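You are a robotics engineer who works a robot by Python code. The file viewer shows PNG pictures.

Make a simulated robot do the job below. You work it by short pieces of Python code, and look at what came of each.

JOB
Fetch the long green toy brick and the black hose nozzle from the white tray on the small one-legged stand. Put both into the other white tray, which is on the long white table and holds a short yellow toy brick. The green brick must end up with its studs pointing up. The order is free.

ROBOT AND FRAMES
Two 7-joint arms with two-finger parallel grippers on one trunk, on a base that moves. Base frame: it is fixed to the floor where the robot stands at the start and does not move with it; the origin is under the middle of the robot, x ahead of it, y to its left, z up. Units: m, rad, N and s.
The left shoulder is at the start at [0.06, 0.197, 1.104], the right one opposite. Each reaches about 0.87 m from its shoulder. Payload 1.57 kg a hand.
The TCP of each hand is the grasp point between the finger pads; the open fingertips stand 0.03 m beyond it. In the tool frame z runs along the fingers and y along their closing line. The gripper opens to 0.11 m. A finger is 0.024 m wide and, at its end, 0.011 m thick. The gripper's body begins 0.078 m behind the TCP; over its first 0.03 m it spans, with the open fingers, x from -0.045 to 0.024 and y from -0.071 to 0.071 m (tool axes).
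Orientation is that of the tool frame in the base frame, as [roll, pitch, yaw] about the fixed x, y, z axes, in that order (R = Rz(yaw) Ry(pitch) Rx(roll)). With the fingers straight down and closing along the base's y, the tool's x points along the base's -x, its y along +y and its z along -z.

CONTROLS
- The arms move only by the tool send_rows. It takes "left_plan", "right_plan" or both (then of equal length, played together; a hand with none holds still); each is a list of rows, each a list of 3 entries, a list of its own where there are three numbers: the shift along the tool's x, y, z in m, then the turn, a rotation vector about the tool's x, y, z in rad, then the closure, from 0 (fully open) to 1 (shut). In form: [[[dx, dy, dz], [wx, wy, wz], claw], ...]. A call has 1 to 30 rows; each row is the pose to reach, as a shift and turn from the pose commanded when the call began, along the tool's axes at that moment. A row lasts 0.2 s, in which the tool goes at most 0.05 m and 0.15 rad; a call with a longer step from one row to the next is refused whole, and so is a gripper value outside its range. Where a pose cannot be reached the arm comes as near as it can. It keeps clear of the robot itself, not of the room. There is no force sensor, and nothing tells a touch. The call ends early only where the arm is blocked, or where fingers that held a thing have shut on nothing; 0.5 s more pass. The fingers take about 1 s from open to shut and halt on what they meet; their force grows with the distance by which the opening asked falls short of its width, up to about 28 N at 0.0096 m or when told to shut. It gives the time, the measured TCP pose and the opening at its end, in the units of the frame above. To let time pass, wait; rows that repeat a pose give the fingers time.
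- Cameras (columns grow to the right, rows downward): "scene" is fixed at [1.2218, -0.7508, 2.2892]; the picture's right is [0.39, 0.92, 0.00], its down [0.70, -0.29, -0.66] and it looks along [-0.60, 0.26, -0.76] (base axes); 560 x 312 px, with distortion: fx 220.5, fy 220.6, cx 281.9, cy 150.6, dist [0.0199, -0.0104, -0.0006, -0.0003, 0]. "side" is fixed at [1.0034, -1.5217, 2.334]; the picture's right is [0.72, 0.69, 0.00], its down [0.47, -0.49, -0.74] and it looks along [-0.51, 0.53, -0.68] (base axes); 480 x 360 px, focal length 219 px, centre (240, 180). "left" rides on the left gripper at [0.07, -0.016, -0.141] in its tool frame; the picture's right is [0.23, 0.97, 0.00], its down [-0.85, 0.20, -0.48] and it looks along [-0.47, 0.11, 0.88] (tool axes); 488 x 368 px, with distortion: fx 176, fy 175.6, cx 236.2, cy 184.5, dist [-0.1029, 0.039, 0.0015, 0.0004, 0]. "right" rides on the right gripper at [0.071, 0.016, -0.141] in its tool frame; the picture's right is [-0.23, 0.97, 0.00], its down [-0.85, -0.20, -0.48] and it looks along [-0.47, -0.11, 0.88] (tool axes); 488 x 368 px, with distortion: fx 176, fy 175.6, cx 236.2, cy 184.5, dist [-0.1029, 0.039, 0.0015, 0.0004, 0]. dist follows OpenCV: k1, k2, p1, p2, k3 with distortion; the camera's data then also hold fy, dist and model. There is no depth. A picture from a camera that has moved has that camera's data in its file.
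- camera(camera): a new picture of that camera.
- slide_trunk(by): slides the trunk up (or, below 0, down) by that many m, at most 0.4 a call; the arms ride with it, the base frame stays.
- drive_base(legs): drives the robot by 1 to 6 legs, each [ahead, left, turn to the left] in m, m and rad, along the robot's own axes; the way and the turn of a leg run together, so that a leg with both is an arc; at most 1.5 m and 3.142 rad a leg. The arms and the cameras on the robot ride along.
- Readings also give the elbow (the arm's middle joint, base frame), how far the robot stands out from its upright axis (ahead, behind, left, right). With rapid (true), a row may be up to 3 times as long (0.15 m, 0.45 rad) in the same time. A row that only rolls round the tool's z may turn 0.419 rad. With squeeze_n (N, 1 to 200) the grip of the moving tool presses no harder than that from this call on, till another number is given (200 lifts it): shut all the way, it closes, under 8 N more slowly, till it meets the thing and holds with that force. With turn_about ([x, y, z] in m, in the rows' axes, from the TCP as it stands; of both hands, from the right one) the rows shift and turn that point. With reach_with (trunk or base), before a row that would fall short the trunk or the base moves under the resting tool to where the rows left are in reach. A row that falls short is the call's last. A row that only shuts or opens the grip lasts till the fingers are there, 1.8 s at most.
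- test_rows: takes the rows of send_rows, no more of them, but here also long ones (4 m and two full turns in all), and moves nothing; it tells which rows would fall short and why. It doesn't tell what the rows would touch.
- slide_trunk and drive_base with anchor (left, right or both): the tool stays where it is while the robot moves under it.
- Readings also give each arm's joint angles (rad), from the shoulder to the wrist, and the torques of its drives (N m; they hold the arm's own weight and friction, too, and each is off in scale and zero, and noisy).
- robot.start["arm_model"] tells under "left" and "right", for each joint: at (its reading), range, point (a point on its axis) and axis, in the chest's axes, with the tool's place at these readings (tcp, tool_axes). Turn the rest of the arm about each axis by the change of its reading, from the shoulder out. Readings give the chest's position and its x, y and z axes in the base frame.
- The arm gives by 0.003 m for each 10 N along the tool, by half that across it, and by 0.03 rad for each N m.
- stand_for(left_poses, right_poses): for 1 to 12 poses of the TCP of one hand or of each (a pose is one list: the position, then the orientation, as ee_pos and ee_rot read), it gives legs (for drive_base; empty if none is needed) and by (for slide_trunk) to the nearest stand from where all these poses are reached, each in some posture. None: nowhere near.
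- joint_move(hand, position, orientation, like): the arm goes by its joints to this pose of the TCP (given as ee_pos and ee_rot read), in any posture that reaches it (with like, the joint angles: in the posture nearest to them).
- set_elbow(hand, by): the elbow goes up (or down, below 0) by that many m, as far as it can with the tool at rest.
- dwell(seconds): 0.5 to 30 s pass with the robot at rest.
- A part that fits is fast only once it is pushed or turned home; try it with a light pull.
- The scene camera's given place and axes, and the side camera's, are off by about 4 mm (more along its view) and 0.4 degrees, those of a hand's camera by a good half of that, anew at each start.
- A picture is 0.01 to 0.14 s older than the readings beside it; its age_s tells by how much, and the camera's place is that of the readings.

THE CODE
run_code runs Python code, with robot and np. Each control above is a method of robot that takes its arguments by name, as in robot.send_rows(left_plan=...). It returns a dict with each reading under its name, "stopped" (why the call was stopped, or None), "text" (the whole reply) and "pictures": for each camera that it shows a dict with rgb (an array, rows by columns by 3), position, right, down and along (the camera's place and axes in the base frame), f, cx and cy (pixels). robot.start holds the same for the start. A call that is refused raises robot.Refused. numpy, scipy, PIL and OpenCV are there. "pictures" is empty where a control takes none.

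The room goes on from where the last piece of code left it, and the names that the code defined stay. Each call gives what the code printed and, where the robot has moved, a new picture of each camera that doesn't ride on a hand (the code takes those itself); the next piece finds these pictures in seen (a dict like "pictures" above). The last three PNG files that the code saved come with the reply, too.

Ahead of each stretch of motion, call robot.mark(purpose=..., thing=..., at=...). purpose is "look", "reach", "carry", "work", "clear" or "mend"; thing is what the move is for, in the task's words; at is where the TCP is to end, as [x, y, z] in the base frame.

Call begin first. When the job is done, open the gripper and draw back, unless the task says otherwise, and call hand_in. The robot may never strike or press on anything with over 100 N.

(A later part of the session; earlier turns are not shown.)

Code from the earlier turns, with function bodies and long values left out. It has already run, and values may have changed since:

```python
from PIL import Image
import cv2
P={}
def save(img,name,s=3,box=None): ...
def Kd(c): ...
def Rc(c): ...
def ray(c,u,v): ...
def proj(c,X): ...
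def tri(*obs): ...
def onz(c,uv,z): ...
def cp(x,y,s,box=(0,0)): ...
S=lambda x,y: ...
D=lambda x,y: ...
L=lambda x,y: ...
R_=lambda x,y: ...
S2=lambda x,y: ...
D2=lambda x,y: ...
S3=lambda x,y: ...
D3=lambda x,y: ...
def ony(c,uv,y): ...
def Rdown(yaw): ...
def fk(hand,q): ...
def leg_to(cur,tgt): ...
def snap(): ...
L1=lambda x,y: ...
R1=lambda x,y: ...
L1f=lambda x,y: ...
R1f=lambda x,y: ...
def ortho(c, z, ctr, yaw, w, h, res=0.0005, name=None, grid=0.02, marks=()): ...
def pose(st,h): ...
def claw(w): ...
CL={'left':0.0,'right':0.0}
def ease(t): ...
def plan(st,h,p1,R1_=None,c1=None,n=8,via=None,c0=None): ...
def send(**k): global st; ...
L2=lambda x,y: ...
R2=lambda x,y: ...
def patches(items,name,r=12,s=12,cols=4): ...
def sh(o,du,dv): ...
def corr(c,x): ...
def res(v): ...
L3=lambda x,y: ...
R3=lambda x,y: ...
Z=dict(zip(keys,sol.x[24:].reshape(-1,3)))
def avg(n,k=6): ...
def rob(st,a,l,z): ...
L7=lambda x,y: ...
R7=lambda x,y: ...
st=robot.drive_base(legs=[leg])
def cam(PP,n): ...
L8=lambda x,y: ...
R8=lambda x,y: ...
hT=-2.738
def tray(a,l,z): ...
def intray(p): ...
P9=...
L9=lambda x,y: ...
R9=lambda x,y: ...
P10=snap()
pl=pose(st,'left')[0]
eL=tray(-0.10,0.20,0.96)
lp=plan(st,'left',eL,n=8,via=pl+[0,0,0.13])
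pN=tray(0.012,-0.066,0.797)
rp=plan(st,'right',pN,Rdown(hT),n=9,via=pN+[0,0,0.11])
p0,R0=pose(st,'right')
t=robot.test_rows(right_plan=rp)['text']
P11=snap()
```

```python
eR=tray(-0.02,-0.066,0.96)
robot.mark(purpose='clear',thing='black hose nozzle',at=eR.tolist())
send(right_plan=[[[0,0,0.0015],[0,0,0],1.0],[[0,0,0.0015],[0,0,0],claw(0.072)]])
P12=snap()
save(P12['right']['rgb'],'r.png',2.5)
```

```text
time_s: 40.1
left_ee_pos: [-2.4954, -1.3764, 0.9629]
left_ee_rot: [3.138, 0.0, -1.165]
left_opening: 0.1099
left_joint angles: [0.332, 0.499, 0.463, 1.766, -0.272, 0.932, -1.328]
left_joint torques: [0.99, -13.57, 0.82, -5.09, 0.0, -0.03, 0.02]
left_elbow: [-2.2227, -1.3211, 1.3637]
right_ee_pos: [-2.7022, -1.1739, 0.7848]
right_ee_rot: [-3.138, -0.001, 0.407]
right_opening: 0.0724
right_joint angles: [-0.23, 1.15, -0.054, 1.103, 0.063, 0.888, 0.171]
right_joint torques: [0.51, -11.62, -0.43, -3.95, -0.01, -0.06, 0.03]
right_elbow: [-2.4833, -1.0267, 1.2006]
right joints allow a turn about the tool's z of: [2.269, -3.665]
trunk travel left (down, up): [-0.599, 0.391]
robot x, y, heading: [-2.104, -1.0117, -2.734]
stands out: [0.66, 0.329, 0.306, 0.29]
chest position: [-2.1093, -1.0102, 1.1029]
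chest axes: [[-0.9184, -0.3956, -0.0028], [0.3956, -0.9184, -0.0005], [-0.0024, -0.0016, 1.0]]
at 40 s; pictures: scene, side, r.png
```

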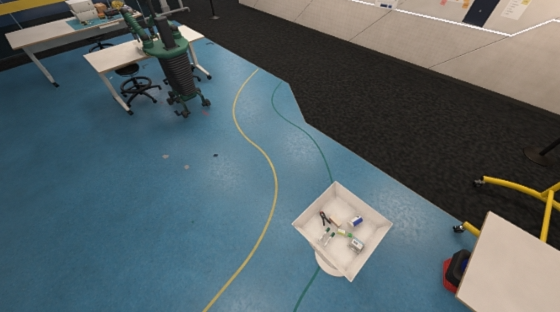

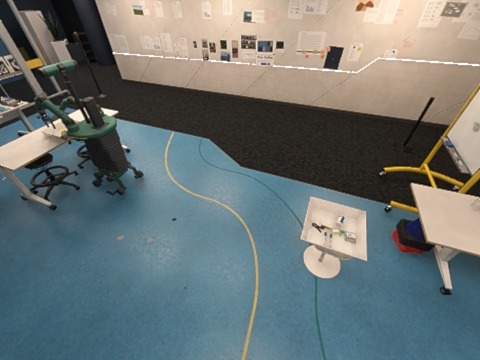

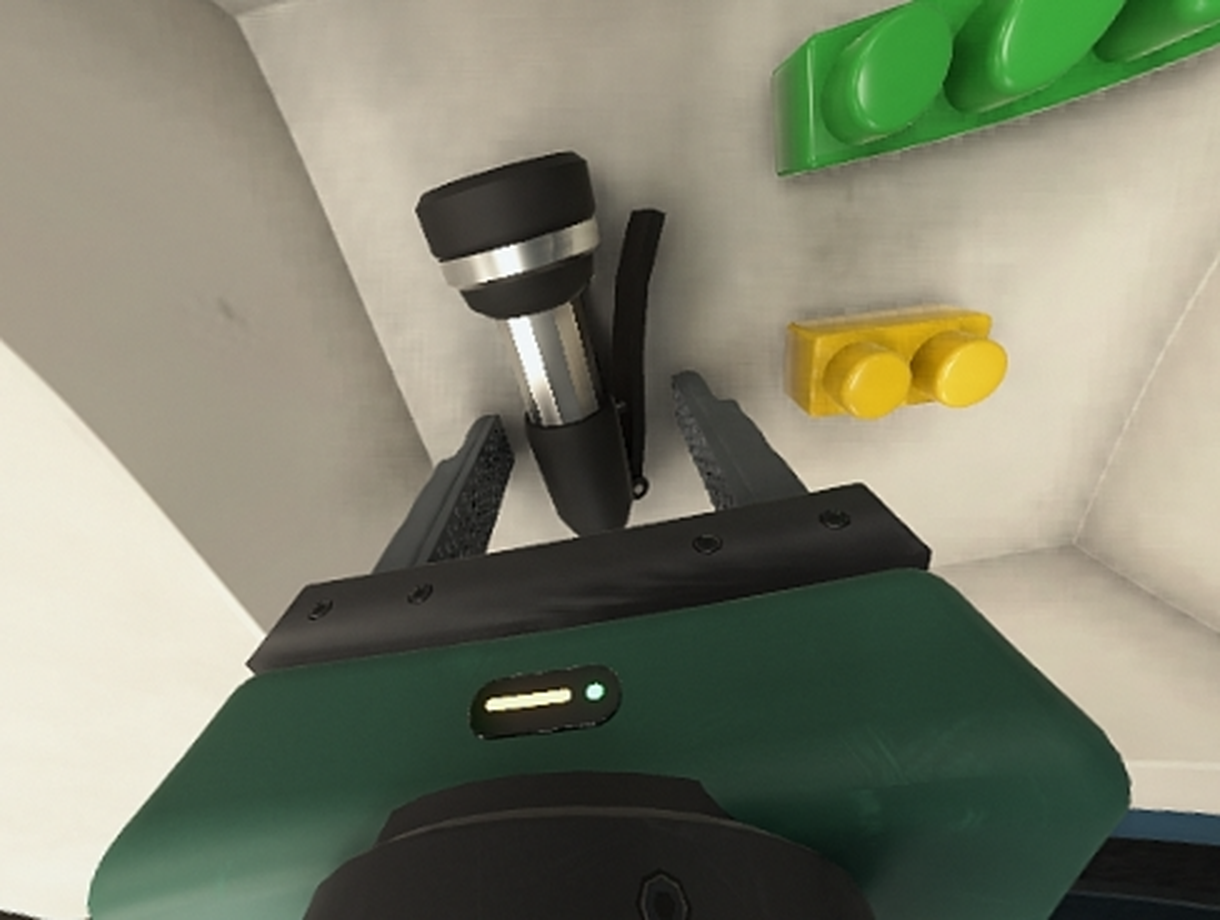

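```python
pr=pose(st,'right')[0];eR=tray(-0.04,-0.07,0.97)
rp=plan(st,'right',eR,n=7,via=pr+[0,0,0.12])
for i,rw in enumerate(rp): rw[2]=float(CL['right']*np.clip((6-i)/4,0,1))
robot.mark(purpose='clear',thing='black hose nozzle',at=eR.tolist())
send(right_plan=rp)
P13=snap()
save(P13['left']['rgb'],'l.png',2)
save(P13['right']['rgb'],'r.png',2.5)
g=[cv2.cvtColor(cv2.resize(i,None,fx=2.6,fy=2.6,interpolation=cv2.INTER_CUBIC),cv2.COLOR_RGB2GRAY) for i in (P['side']['rgb'],P13['side']['rgb'])]
Image.fromarray(np.dstack([g[0],g[1],g[1]])).save('b.png')
```

```text
time_s: 42.0
left_ee_pos: [-2.4957, -1.3765, 0.9627]
left_ee_rot: [3.138, 0.0, -1.165]
left_opening: 0.1099
left_joint angles: [0.332, 0.501, 0.463, 1.765, -0.272, 0.932, -1.328]
left_joint torques: [0.32, -12.93, 1.18, -4.4, 0.02, -0.06, 0.01]
left_elbow: [-2.2227, -1.3211, 1.3637]
right_ee_pos: [-2.657, -1.1479, 0.9709]
right_ee_rot: [-3.139, 0.004, 0.405]
right_opening: 0.1097
right_joint angles: [-0.258, 0.649, -0.066, 1.408, 0.04, 1.079, 0.188]
right_joint torques: [0.82, -8.95, -0.01, -4.41, 0.05, 0.08, -0.04]
right_elbow: [-2.4143, -0.9816, 1.3281]
right joints allow a turn about the tool's z of: [1.92, -3.665]
trunk travel left (down, up): [-0.599, 0.391]
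robot x, y, heading: [-2.104, -1.0117, -2.734]
stands out: [0.603, 0.329, 0.306, 0.29]
chest position: [-2.1093, -1.0102, 1.1029]
chest axes: [[-0.9185, -0.3955, -0.0028], [0.3955, -0.9185, -0.0005], [-0.0024, -0.0016, 1.0]]
at 42 s; pictures: scene, side, l.png, r.png, b.png
```

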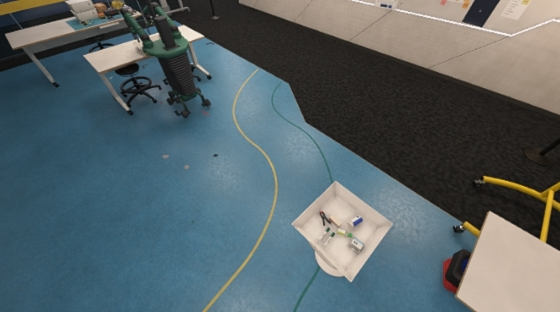

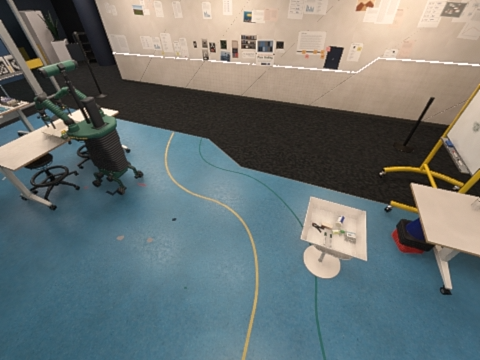

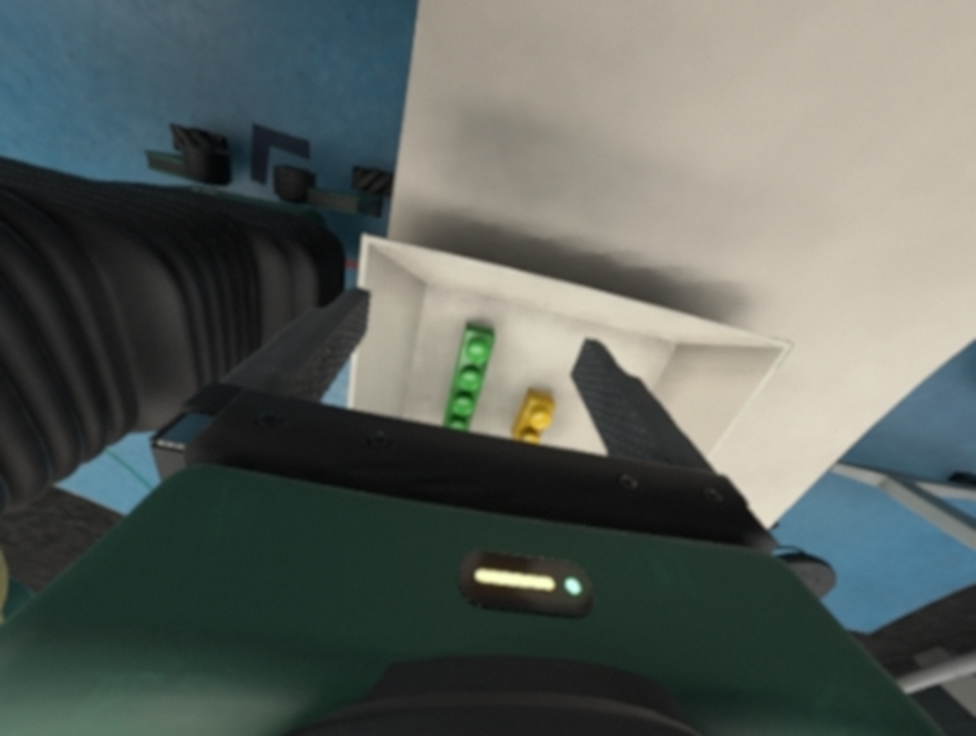

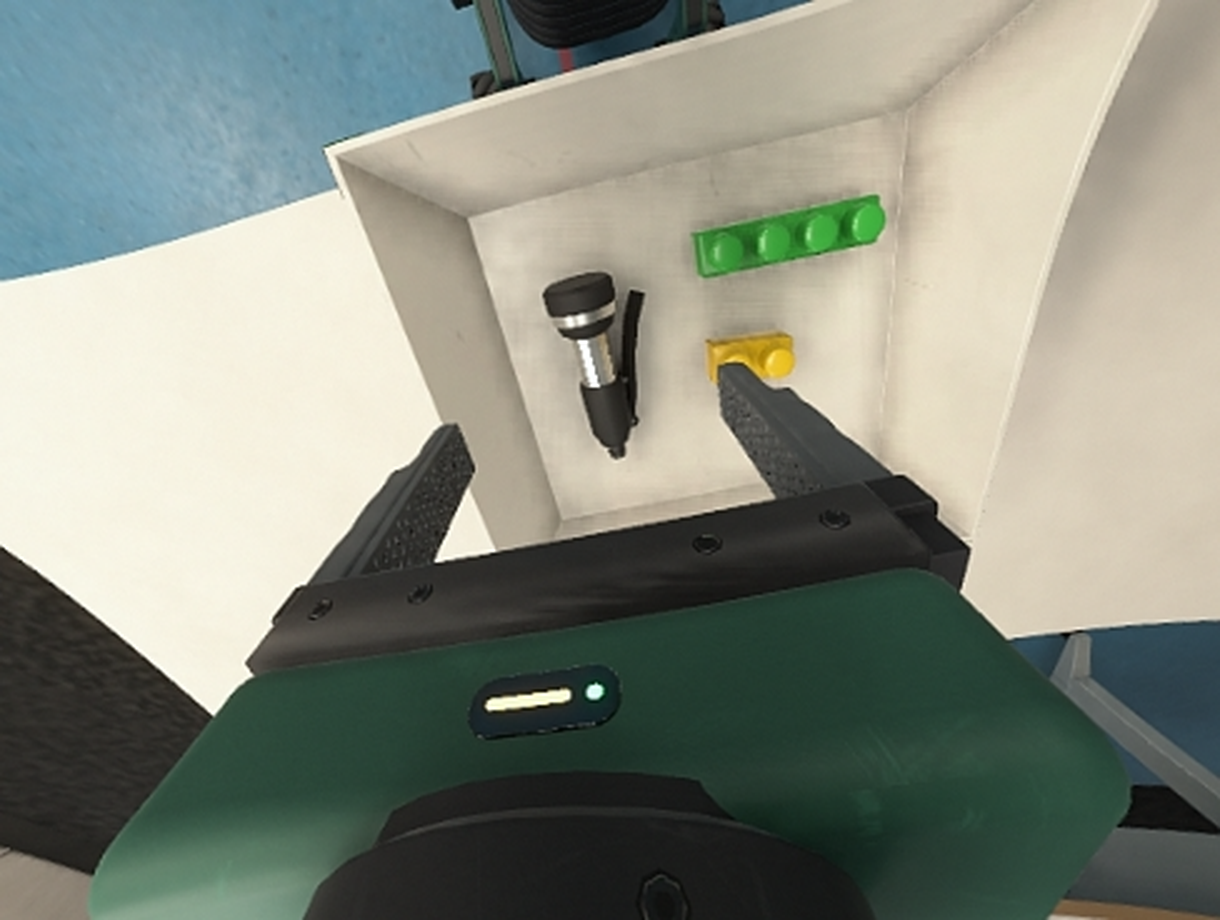

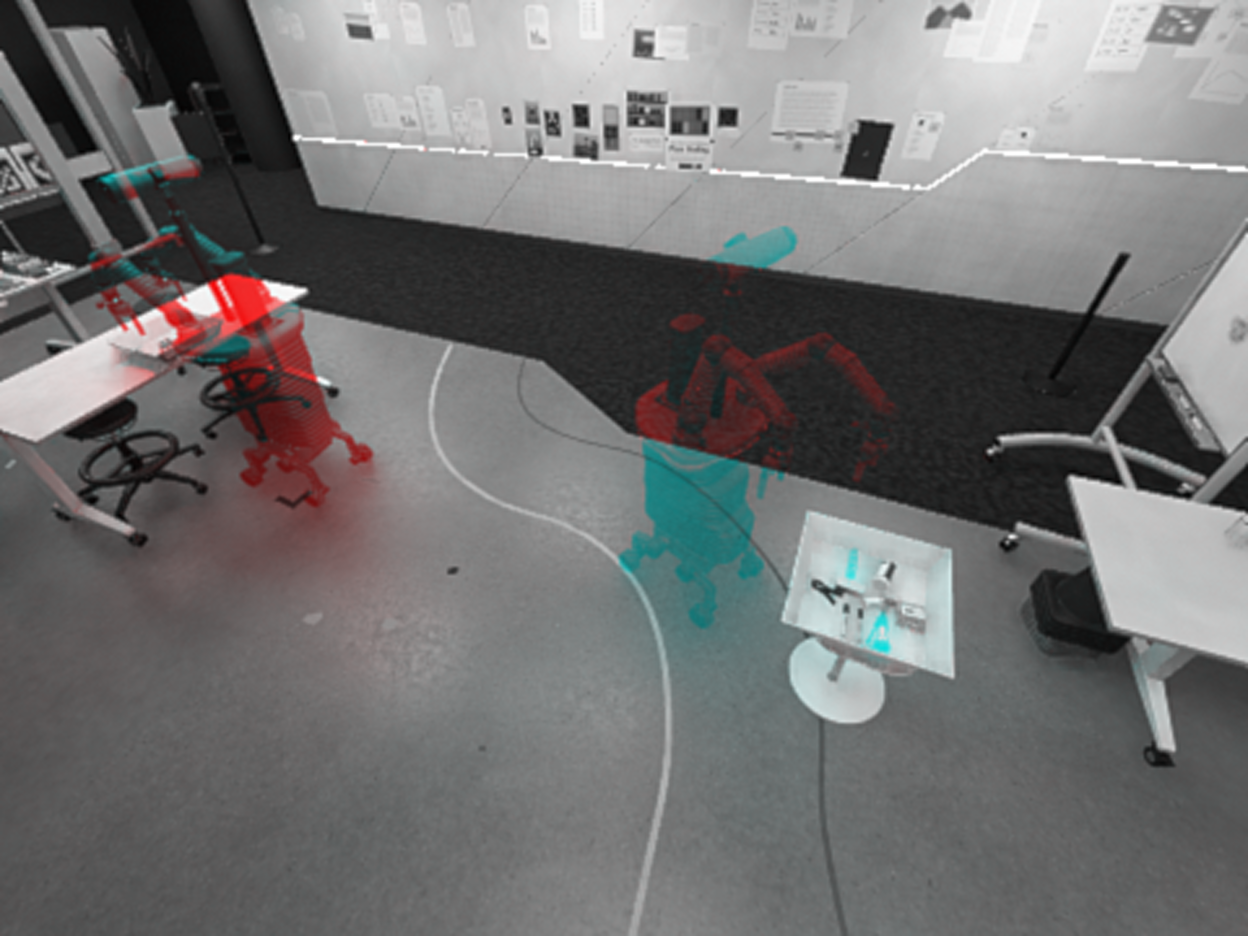

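Request:
hand_in()

```text
Handed in.
```

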